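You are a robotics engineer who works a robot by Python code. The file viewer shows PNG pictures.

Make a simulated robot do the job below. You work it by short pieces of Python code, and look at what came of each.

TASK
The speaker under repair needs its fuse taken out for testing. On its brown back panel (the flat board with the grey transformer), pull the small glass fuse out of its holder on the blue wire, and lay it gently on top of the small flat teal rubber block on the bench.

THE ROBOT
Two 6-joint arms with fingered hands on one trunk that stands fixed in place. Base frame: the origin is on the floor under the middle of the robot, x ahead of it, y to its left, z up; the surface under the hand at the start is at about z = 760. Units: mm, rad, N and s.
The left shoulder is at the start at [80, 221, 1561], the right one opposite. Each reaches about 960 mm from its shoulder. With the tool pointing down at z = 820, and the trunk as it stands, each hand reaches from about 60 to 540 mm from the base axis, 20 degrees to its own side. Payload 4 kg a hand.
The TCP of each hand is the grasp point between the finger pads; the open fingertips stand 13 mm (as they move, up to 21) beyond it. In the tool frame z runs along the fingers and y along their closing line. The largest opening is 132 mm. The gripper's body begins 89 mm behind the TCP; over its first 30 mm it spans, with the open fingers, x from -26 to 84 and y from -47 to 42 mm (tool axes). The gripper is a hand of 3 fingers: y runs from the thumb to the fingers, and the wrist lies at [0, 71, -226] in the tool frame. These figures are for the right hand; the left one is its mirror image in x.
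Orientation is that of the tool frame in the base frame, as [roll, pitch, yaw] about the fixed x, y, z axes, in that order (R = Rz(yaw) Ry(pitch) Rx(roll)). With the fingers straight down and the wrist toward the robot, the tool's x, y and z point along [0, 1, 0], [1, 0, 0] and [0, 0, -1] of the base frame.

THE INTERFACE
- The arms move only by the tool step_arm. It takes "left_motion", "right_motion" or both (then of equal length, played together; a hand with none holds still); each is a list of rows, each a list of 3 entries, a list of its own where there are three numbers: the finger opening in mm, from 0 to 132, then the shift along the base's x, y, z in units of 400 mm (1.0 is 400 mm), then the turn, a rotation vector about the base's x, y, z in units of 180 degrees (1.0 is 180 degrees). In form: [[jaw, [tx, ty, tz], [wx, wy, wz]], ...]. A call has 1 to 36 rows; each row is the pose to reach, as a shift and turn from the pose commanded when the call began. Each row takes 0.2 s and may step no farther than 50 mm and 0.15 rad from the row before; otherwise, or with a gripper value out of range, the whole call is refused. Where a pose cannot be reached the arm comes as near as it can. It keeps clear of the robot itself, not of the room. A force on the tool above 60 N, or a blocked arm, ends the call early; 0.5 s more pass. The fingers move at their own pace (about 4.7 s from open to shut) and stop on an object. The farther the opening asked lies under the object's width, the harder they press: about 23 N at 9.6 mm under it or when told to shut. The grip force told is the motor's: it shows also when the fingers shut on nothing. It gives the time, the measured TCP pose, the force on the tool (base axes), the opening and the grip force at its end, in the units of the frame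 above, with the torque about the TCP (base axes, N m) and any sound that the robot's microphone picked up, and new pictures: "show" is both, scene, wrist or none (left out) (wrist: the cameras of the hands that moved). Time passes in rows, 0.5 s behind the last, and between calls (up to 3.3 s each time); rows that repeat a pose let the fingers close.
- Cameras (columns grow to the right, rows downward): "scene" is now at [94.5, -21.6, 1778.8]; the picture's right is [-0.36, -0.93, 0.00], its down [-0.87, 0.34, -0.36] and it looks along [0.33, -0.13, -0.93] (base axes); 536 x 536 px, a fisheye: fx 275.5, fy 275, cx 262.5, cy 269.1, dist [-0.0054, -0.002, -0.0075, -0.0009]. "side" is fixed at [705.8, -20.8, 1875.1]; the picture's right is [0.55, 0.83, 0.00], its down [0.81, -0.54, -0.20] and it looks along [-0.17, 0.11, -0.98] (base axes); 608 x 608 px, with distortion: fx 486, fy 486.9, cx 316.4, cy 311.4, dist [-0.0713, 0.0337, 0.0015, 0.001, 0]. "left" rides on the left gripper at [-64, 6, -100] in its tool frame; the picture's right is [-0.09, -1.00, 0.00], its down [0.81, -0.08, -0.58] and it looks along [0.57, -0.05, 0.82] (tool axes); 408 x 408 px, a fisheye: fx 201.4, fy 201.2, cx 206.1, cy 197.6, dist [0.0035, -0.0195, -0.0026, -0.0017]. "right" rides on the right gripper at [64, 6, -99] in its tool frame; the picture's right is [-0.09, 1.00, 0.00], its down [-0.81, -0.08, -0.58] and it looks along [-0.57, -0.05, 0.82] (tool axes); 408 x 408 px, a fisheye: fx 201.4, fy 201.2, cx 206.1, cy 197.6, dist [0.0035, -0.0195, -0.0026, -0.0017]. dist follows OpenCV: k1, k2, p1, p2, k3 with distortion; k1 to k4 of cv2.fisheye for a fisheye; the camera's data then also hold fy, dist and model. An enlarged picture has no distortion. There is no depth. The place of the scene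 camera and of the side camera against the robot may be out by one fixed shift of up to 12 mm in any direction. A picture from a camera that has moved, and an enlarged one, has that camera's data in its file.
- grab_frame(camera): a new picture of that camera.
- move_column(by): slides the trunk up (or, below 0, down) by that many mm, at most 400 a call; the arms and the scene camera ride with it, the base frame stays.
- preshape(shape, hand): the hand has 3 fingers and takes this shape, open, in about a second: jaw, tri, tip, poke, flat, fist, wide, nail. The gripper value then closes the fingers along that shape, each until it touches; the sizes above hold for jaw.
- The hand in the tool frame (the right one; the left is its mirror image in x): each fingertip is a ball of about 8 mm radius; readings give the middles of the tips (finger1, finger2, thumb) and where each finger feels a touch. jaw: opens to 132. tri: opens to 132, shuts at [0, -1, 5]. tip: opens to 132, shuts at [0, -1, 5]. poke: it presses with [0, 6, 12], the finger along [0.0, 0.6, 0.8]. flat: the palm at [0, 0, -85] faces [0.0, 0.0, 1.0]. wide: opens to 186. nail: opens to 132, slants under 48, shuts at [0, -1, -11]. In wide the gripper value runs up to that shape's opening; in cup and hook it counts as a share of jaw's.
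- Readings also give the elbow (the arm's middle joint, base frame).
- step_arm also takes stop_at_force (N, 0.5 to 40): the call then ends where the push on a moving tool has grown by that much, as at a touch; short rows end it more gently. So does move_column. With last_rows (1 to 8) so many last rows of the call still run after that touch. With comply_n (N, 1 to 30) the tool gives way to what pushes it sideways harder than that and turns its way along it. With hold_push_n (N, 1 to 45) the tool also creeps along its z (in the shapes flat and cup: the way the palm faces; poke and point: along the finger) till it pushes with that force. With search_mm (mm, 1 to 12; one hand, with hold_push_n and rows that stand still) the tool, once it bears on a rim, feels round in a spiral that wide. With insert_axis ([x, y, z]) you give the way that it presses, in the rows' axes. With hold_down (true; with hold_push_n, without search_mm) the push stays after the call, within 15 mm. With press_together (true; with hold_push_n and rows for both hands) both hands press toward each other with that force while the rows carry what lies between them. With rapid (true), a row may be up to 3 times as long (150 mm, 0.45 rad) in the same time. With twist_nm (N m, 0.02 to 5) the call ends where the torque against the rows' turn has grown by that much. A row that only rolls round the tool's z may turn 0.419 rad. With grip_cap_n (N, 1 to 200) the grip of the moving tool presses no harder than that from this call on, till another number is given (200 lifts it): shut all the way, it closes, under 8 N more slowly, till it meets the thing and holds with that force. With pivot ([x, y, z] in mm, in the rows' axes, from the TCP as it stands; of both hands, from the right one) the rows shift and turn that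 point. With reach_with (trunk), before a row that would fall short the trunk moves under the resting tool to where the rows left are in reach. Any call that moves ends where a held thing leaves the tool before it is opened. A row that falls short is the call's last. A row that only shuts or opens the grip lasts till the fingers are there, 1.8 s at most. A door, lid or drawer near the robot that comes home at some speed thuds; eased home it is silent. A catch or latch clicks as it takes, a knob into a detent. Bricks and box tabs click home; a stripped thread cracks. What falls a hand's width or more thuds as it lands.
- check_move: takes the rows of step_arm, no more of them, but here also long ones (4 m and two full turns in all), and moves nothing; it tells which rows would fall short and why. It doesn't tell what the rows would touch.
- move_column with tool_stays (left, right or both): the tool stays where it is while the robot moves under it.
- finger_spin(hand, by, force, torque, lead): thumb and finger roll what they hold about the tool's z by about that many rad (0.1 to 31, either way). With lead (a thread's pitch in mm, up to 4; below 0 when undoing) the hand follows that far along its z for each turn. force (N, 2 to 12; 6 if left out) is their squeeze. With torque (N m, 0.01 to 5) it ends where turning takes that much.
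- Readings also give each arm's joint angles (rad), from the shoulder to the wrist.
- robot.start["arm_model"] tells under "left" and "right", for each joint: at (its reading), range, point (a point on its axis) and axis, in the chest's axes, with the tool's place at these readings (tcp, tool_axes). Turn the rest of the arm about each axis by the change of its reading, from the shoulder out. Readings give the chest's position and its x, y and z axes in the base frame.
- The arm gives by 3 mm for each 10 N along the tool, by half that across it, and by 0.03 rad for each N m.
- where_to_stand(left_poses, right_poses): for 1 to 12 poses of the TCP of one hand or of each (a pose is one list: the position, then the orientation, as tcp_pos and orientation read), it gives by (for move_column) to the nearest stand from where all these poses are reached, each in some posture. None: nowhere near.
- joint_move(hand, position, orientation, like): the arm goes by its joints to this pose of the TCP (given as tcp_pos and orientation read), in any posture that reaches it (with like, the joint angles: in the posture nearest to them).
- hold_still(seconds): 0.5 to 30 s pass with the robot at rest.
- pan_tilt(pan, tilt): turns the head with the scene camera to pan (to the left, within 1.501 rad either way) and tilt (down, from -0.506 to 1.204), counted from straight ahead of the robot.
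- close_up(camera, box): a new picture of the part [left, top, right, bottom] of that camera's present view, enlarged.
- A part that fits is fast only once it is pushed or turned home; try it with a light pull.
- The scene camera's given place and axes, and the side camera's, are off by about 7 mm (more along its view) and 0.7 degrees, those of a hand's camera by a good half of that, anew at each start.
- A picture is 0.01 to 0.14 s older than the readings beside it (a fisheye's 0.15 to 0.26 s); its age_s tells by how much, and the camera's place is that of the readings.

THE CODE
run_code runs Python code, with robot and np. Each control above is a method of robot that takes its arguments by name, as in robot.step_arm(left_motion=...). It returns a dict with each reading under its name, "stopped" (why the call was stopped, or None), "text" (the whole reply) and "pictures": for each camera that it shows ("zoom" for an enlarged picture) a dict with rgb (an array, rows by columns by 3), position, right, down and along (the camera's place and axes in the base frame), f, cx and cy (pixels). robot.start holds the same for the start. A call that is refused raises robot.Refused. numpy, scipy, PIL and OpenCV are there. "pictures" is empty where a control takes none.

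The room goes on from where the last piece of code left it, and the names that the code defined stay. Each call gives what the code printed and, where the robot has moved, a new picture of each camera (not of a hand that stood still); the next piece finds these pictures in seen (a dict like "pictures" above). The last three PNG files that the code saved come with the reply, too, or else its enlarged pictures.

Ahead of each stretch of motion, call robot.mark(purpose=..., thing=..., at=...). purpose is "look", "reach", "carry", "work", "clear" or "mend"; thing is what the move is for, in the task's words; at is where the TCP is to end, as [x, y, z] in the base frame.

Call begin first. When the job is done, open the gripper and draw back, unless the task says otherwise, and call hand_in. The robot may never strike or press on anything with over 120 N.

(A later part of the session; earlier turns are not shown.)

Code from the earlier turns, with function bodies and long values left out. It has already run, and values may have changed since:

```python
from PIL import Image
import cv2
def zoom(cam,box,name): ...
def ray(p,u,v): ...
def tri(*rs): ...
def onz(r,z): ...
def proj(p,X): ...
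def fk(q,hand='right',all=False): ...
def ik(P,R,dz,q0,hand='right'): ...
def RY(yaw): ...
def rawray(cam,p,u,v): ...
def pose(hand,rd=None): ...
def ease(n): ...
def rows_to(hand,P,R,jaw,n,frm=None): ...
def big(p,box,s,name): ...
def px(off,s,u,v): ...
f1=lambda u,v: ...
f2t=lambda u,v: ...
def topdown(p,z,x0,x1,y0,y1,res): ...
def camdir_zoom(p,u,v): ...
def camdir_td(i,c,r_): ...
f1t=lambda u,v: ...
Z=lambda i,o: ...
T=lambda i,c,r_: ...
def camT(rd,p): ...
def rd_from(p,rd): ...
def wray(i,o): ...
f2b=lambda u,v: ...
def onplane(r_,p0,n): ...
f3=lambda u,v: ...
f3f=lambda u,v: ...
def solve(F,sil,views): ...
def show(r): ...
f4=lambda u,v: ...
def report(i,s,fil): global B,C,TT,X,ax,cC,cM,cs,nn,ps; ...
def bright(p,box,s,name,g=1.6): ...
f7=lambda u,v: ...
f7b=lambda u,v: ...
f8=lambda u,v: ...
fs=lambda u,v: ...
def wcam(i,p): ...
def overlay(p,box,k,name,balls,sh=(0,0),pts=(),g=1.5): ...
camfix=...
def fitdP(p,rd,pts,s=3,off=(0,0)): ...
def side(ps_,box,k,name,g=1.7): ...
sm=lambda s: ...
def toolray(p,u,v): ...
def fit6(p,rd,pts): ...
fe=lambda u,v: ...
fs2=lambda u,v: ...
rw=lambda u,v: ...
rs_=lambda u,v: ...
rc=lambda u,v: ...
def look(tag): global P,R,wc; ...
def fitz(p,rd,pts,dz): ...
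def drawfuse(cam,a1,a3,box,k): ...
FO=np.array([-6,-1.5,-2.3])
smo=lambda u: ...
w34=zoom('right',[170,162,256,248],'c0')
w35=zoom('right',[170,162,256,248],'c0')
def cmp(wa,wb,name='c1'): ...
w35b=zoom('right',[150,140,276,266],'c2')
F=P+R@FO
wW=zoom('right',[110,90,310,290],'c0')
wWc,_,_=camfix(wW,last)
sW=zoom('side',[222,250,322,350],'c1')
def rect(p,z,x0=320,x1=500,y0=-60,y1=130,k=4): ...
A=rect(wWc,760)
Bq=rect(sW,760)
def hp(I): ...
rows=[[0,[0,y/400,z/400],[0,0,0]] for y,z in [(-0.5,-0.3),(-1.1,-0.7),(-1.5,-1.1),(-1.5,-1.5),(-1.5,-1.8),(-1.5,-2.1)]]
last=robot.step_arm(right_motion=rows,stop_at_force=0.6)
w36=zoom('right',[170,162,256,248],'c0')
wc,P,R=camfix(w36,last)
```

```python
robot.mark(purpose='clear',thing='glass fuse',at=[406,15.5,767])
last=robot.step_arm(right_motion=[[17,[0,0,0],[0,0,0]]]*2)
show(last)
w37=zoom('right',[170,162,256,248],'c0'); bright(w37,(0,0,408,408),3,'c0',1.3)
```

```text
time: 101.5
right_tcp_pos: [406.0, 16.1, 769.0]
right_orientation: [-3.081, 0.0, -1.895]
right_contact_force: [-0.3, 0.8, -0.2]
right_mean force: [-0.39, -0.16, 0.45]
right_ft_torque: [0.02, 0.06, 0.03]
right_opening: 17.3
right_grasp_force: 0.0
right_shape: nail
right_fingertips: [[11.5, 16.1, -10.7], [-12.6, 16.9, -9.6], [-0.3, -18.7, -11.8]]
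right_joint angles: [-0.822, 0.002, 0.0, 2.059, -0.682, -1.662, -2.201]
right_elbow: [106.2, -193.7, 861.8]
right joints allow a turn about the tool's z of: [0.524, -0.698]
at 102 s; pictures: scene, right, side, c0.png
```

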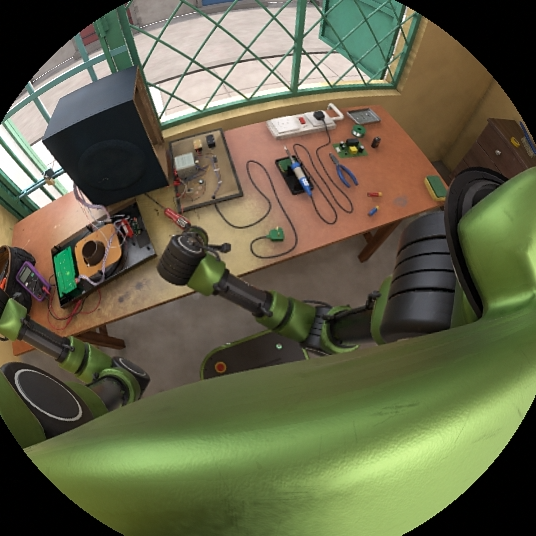

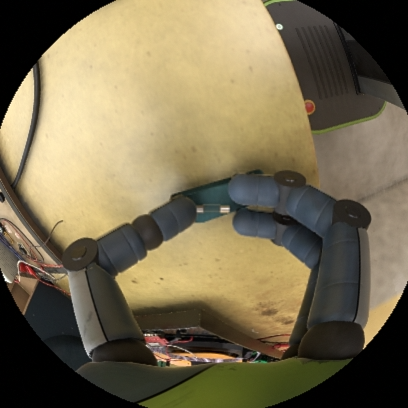

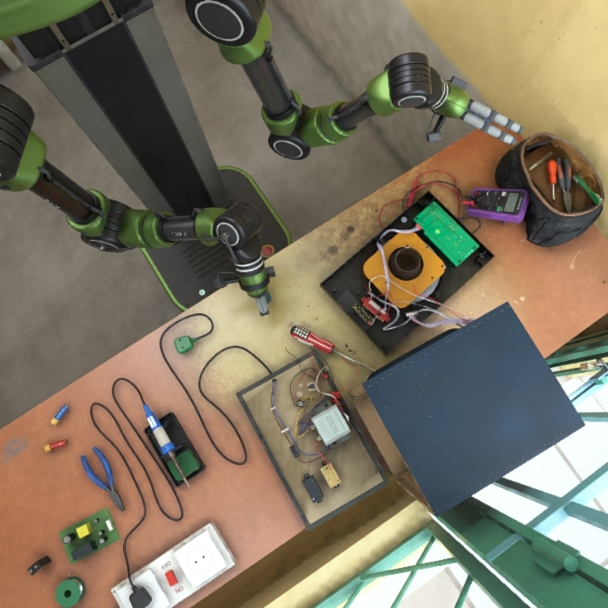

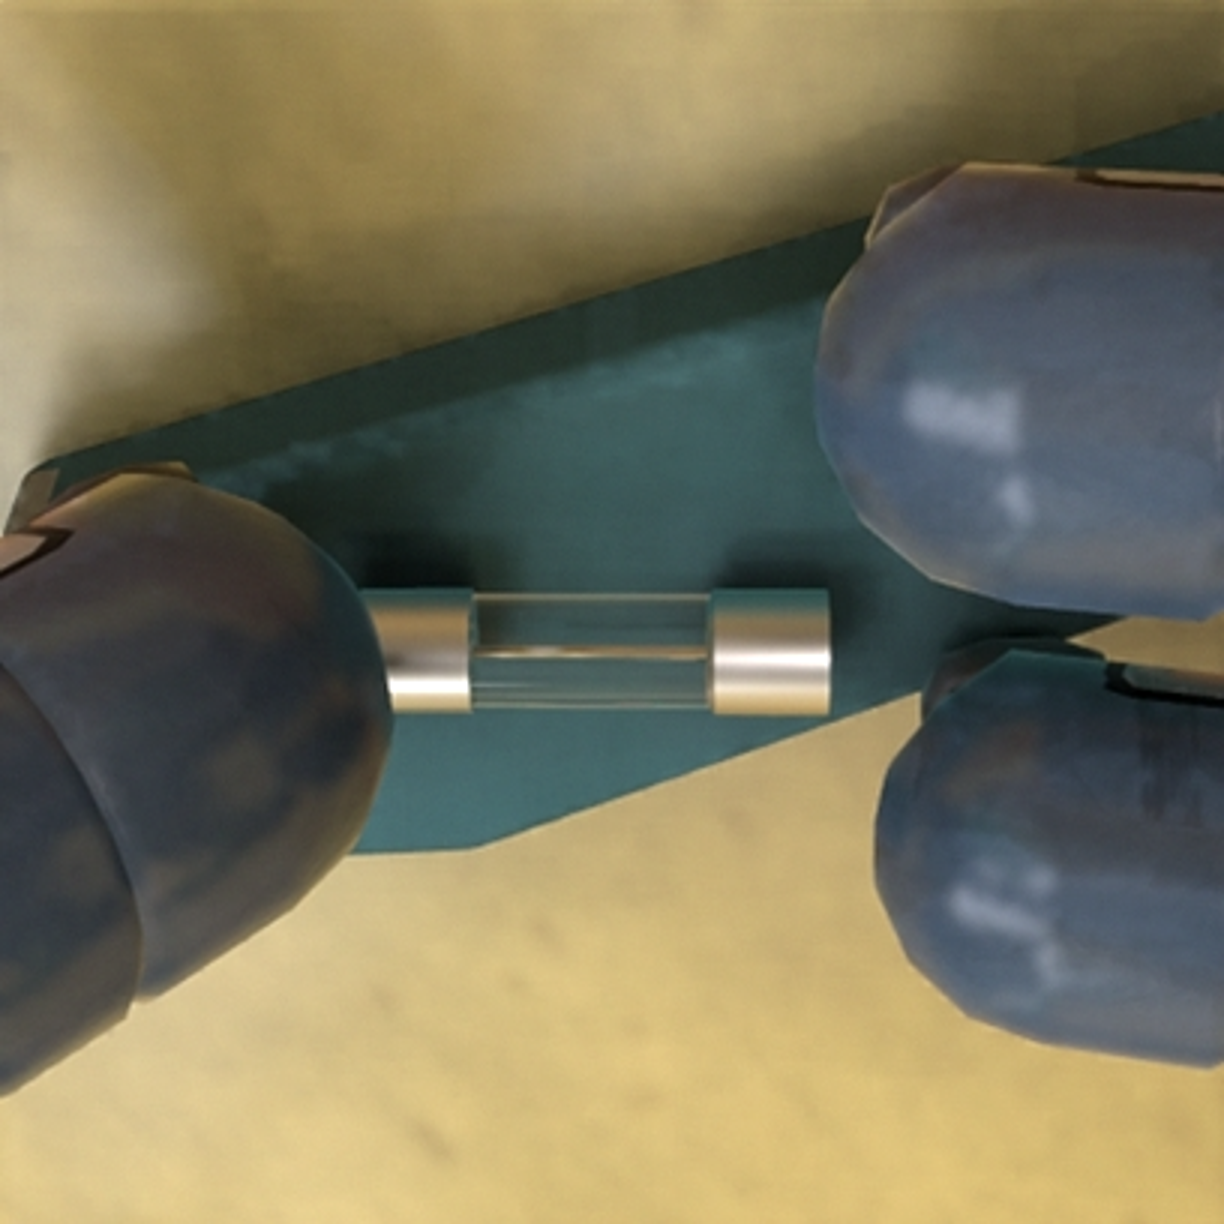

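```python
n=13; rows=[]
for i in range(1,n+1):
    u=i/n; z=160*smo(u); s=smo((u-0.25)/0.75)
    rows.append([float(17+43*smo((u-0.2)/0.8)),[0*s/400,-130*s/400,z/400],[0,0,0]])
c=robot.check_move(right_motion=rows)['text']; print(c)
if c.startswith('every row'):
    robot.mark(purpose='clear',thing='glass fuse',at=[406,-114,928])
    last=robot.step_arm(right_motion=rows); show(last)
    zoom('side',[237,267,287,317],'c0'); zoom('scene',[178,238,228,288],'c1'); zoom('side',[225,335,405,535],'c2')
```

```text
every row is in reach
right fingertips at the last pose, as now bent (base frame): [[386.0, -122.0, 938.0], [393.0, -98.0, 937.0], [422.0, -121.0, 941.0]]
time: 104.6
right_tcp_pos: [405.9, -116.4, 928.6]
right_orientation: [-3.081, 0.0, -1.895]
right_contact_force: [-0.1, 0.2, 0.5]
right_ft_torque: [-0.01, 0.01, 0.01]
right_opening: 59.7
right_grasp_force: 0.1
right_shape: nail
right_fingertips: [[11.3, 37.7, -3.2], [-12.2, 38.4, -2.6], [0.0, -39.1, -3.9]]
right_joint angles: [-0.49, 0.113, 0.0, 2.531, -0.581, -1.995, -2.749]
right_elbow: [151.3, -183.2, 868.6]
right joints allow a turn about the tool's z of: [0.0, -0.175]
at 105 s; pictures: scene, right, side, c0.png, c1.png, c2.png
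```

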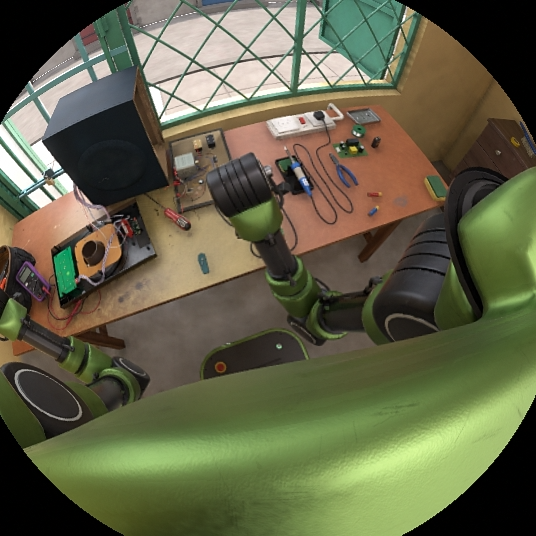

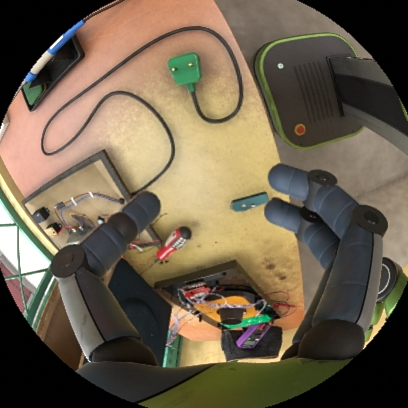

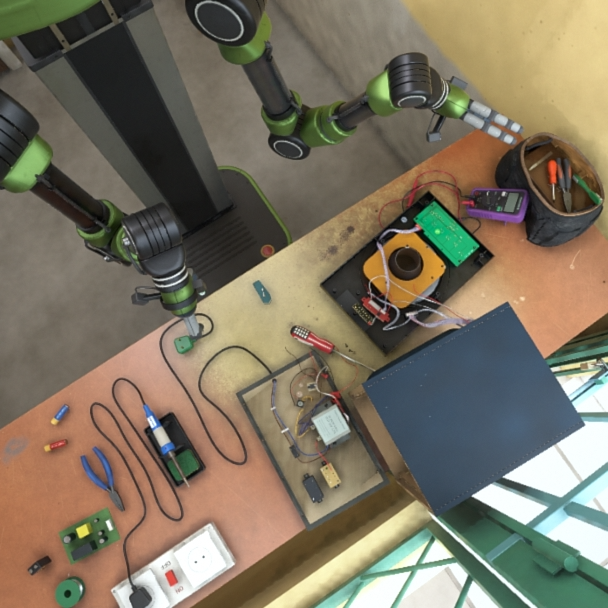

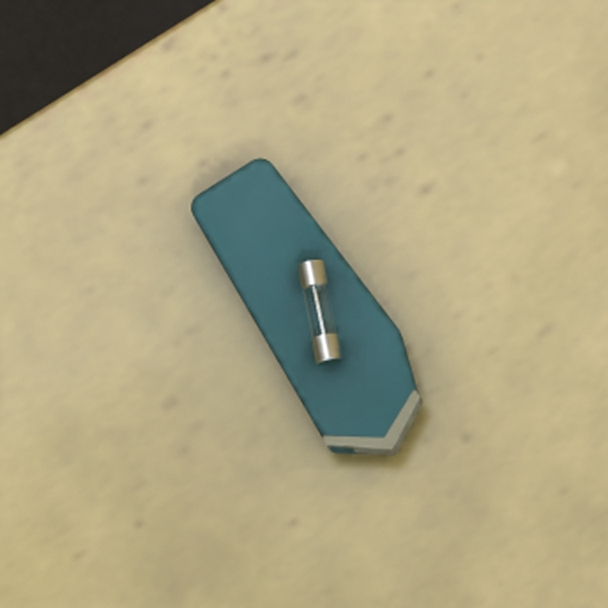

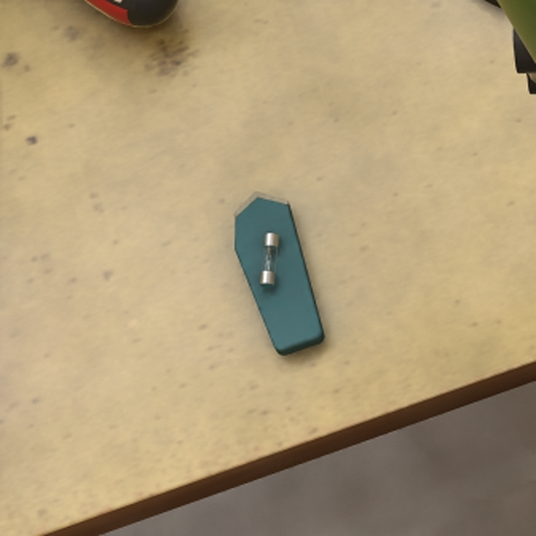

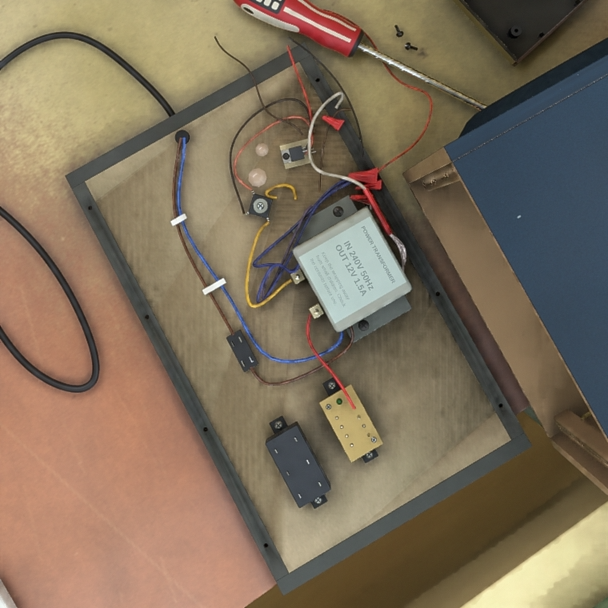

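```python
a=zoom('side',[242,272,282,312],'c0'); last=robot.hold_still(seconds=1.5); b=zoom('side',[242,272,282,312],'c0')
def cen(p):
    I=p['rgb'].astype(float)[225:400,285:370]; m=(I[...,0]>150)&(I[...,2]>140); yy,xx=np.nonzero(m); return xx.mean().round(2),yy.mean().round(2),m.sum()
print(cen(a),cen(b))
Image.fromarray(np.hstack([a['rgb'][100:520,150:480],b['rgb'][100:520,150:480],np.clip(128+2*(b['rgb'].astype(int)-a['rgb']),0,255).astype(np.uint8)[100:520,150:480]])).save('c0.png')
```

```text
(np.float64(34.96), np.float64(86.12), np.int64(794)) (np.float64(34.98), np.float64(86.21), np.int64(791))
at 106 s; pictures: scene, side, c0.png
```

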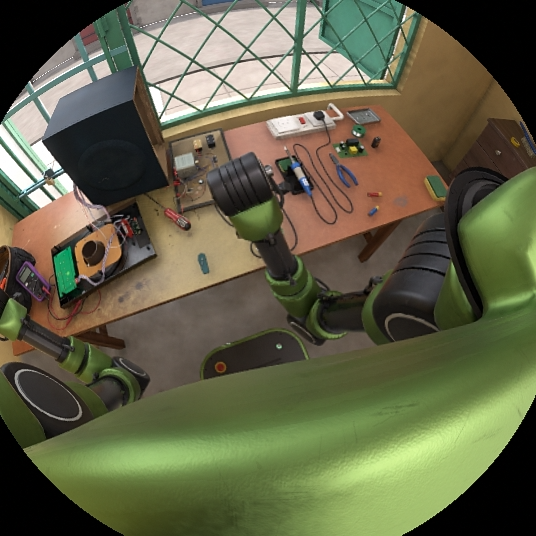

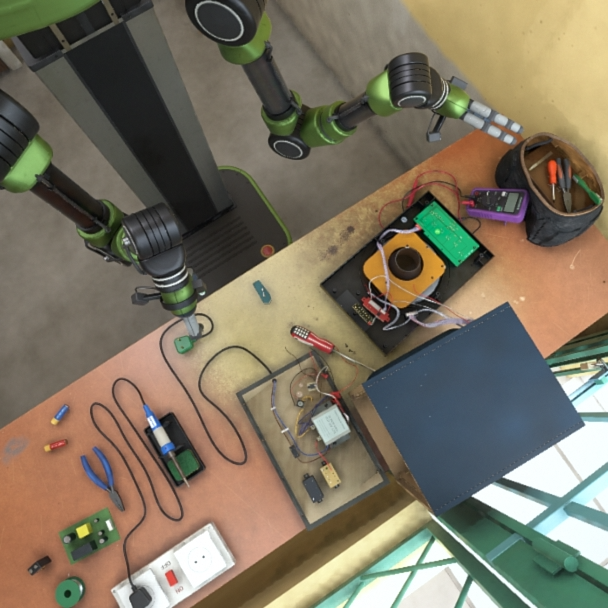

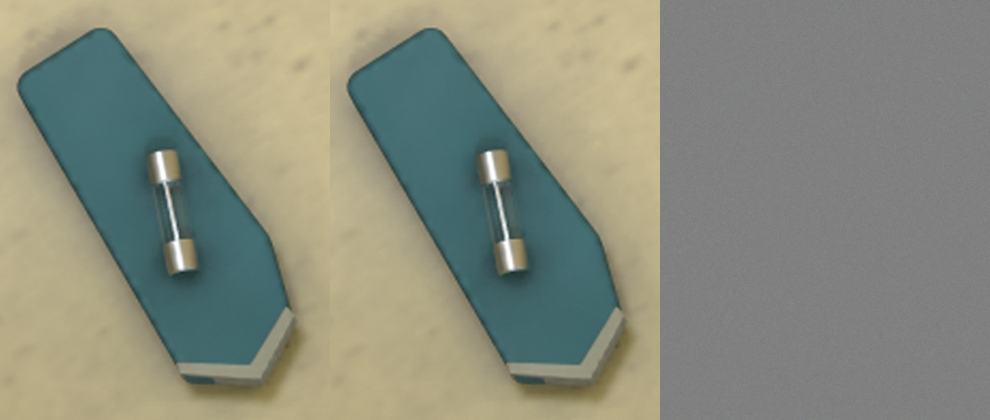

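Request:
hand_in()

```text
Handed in.
```

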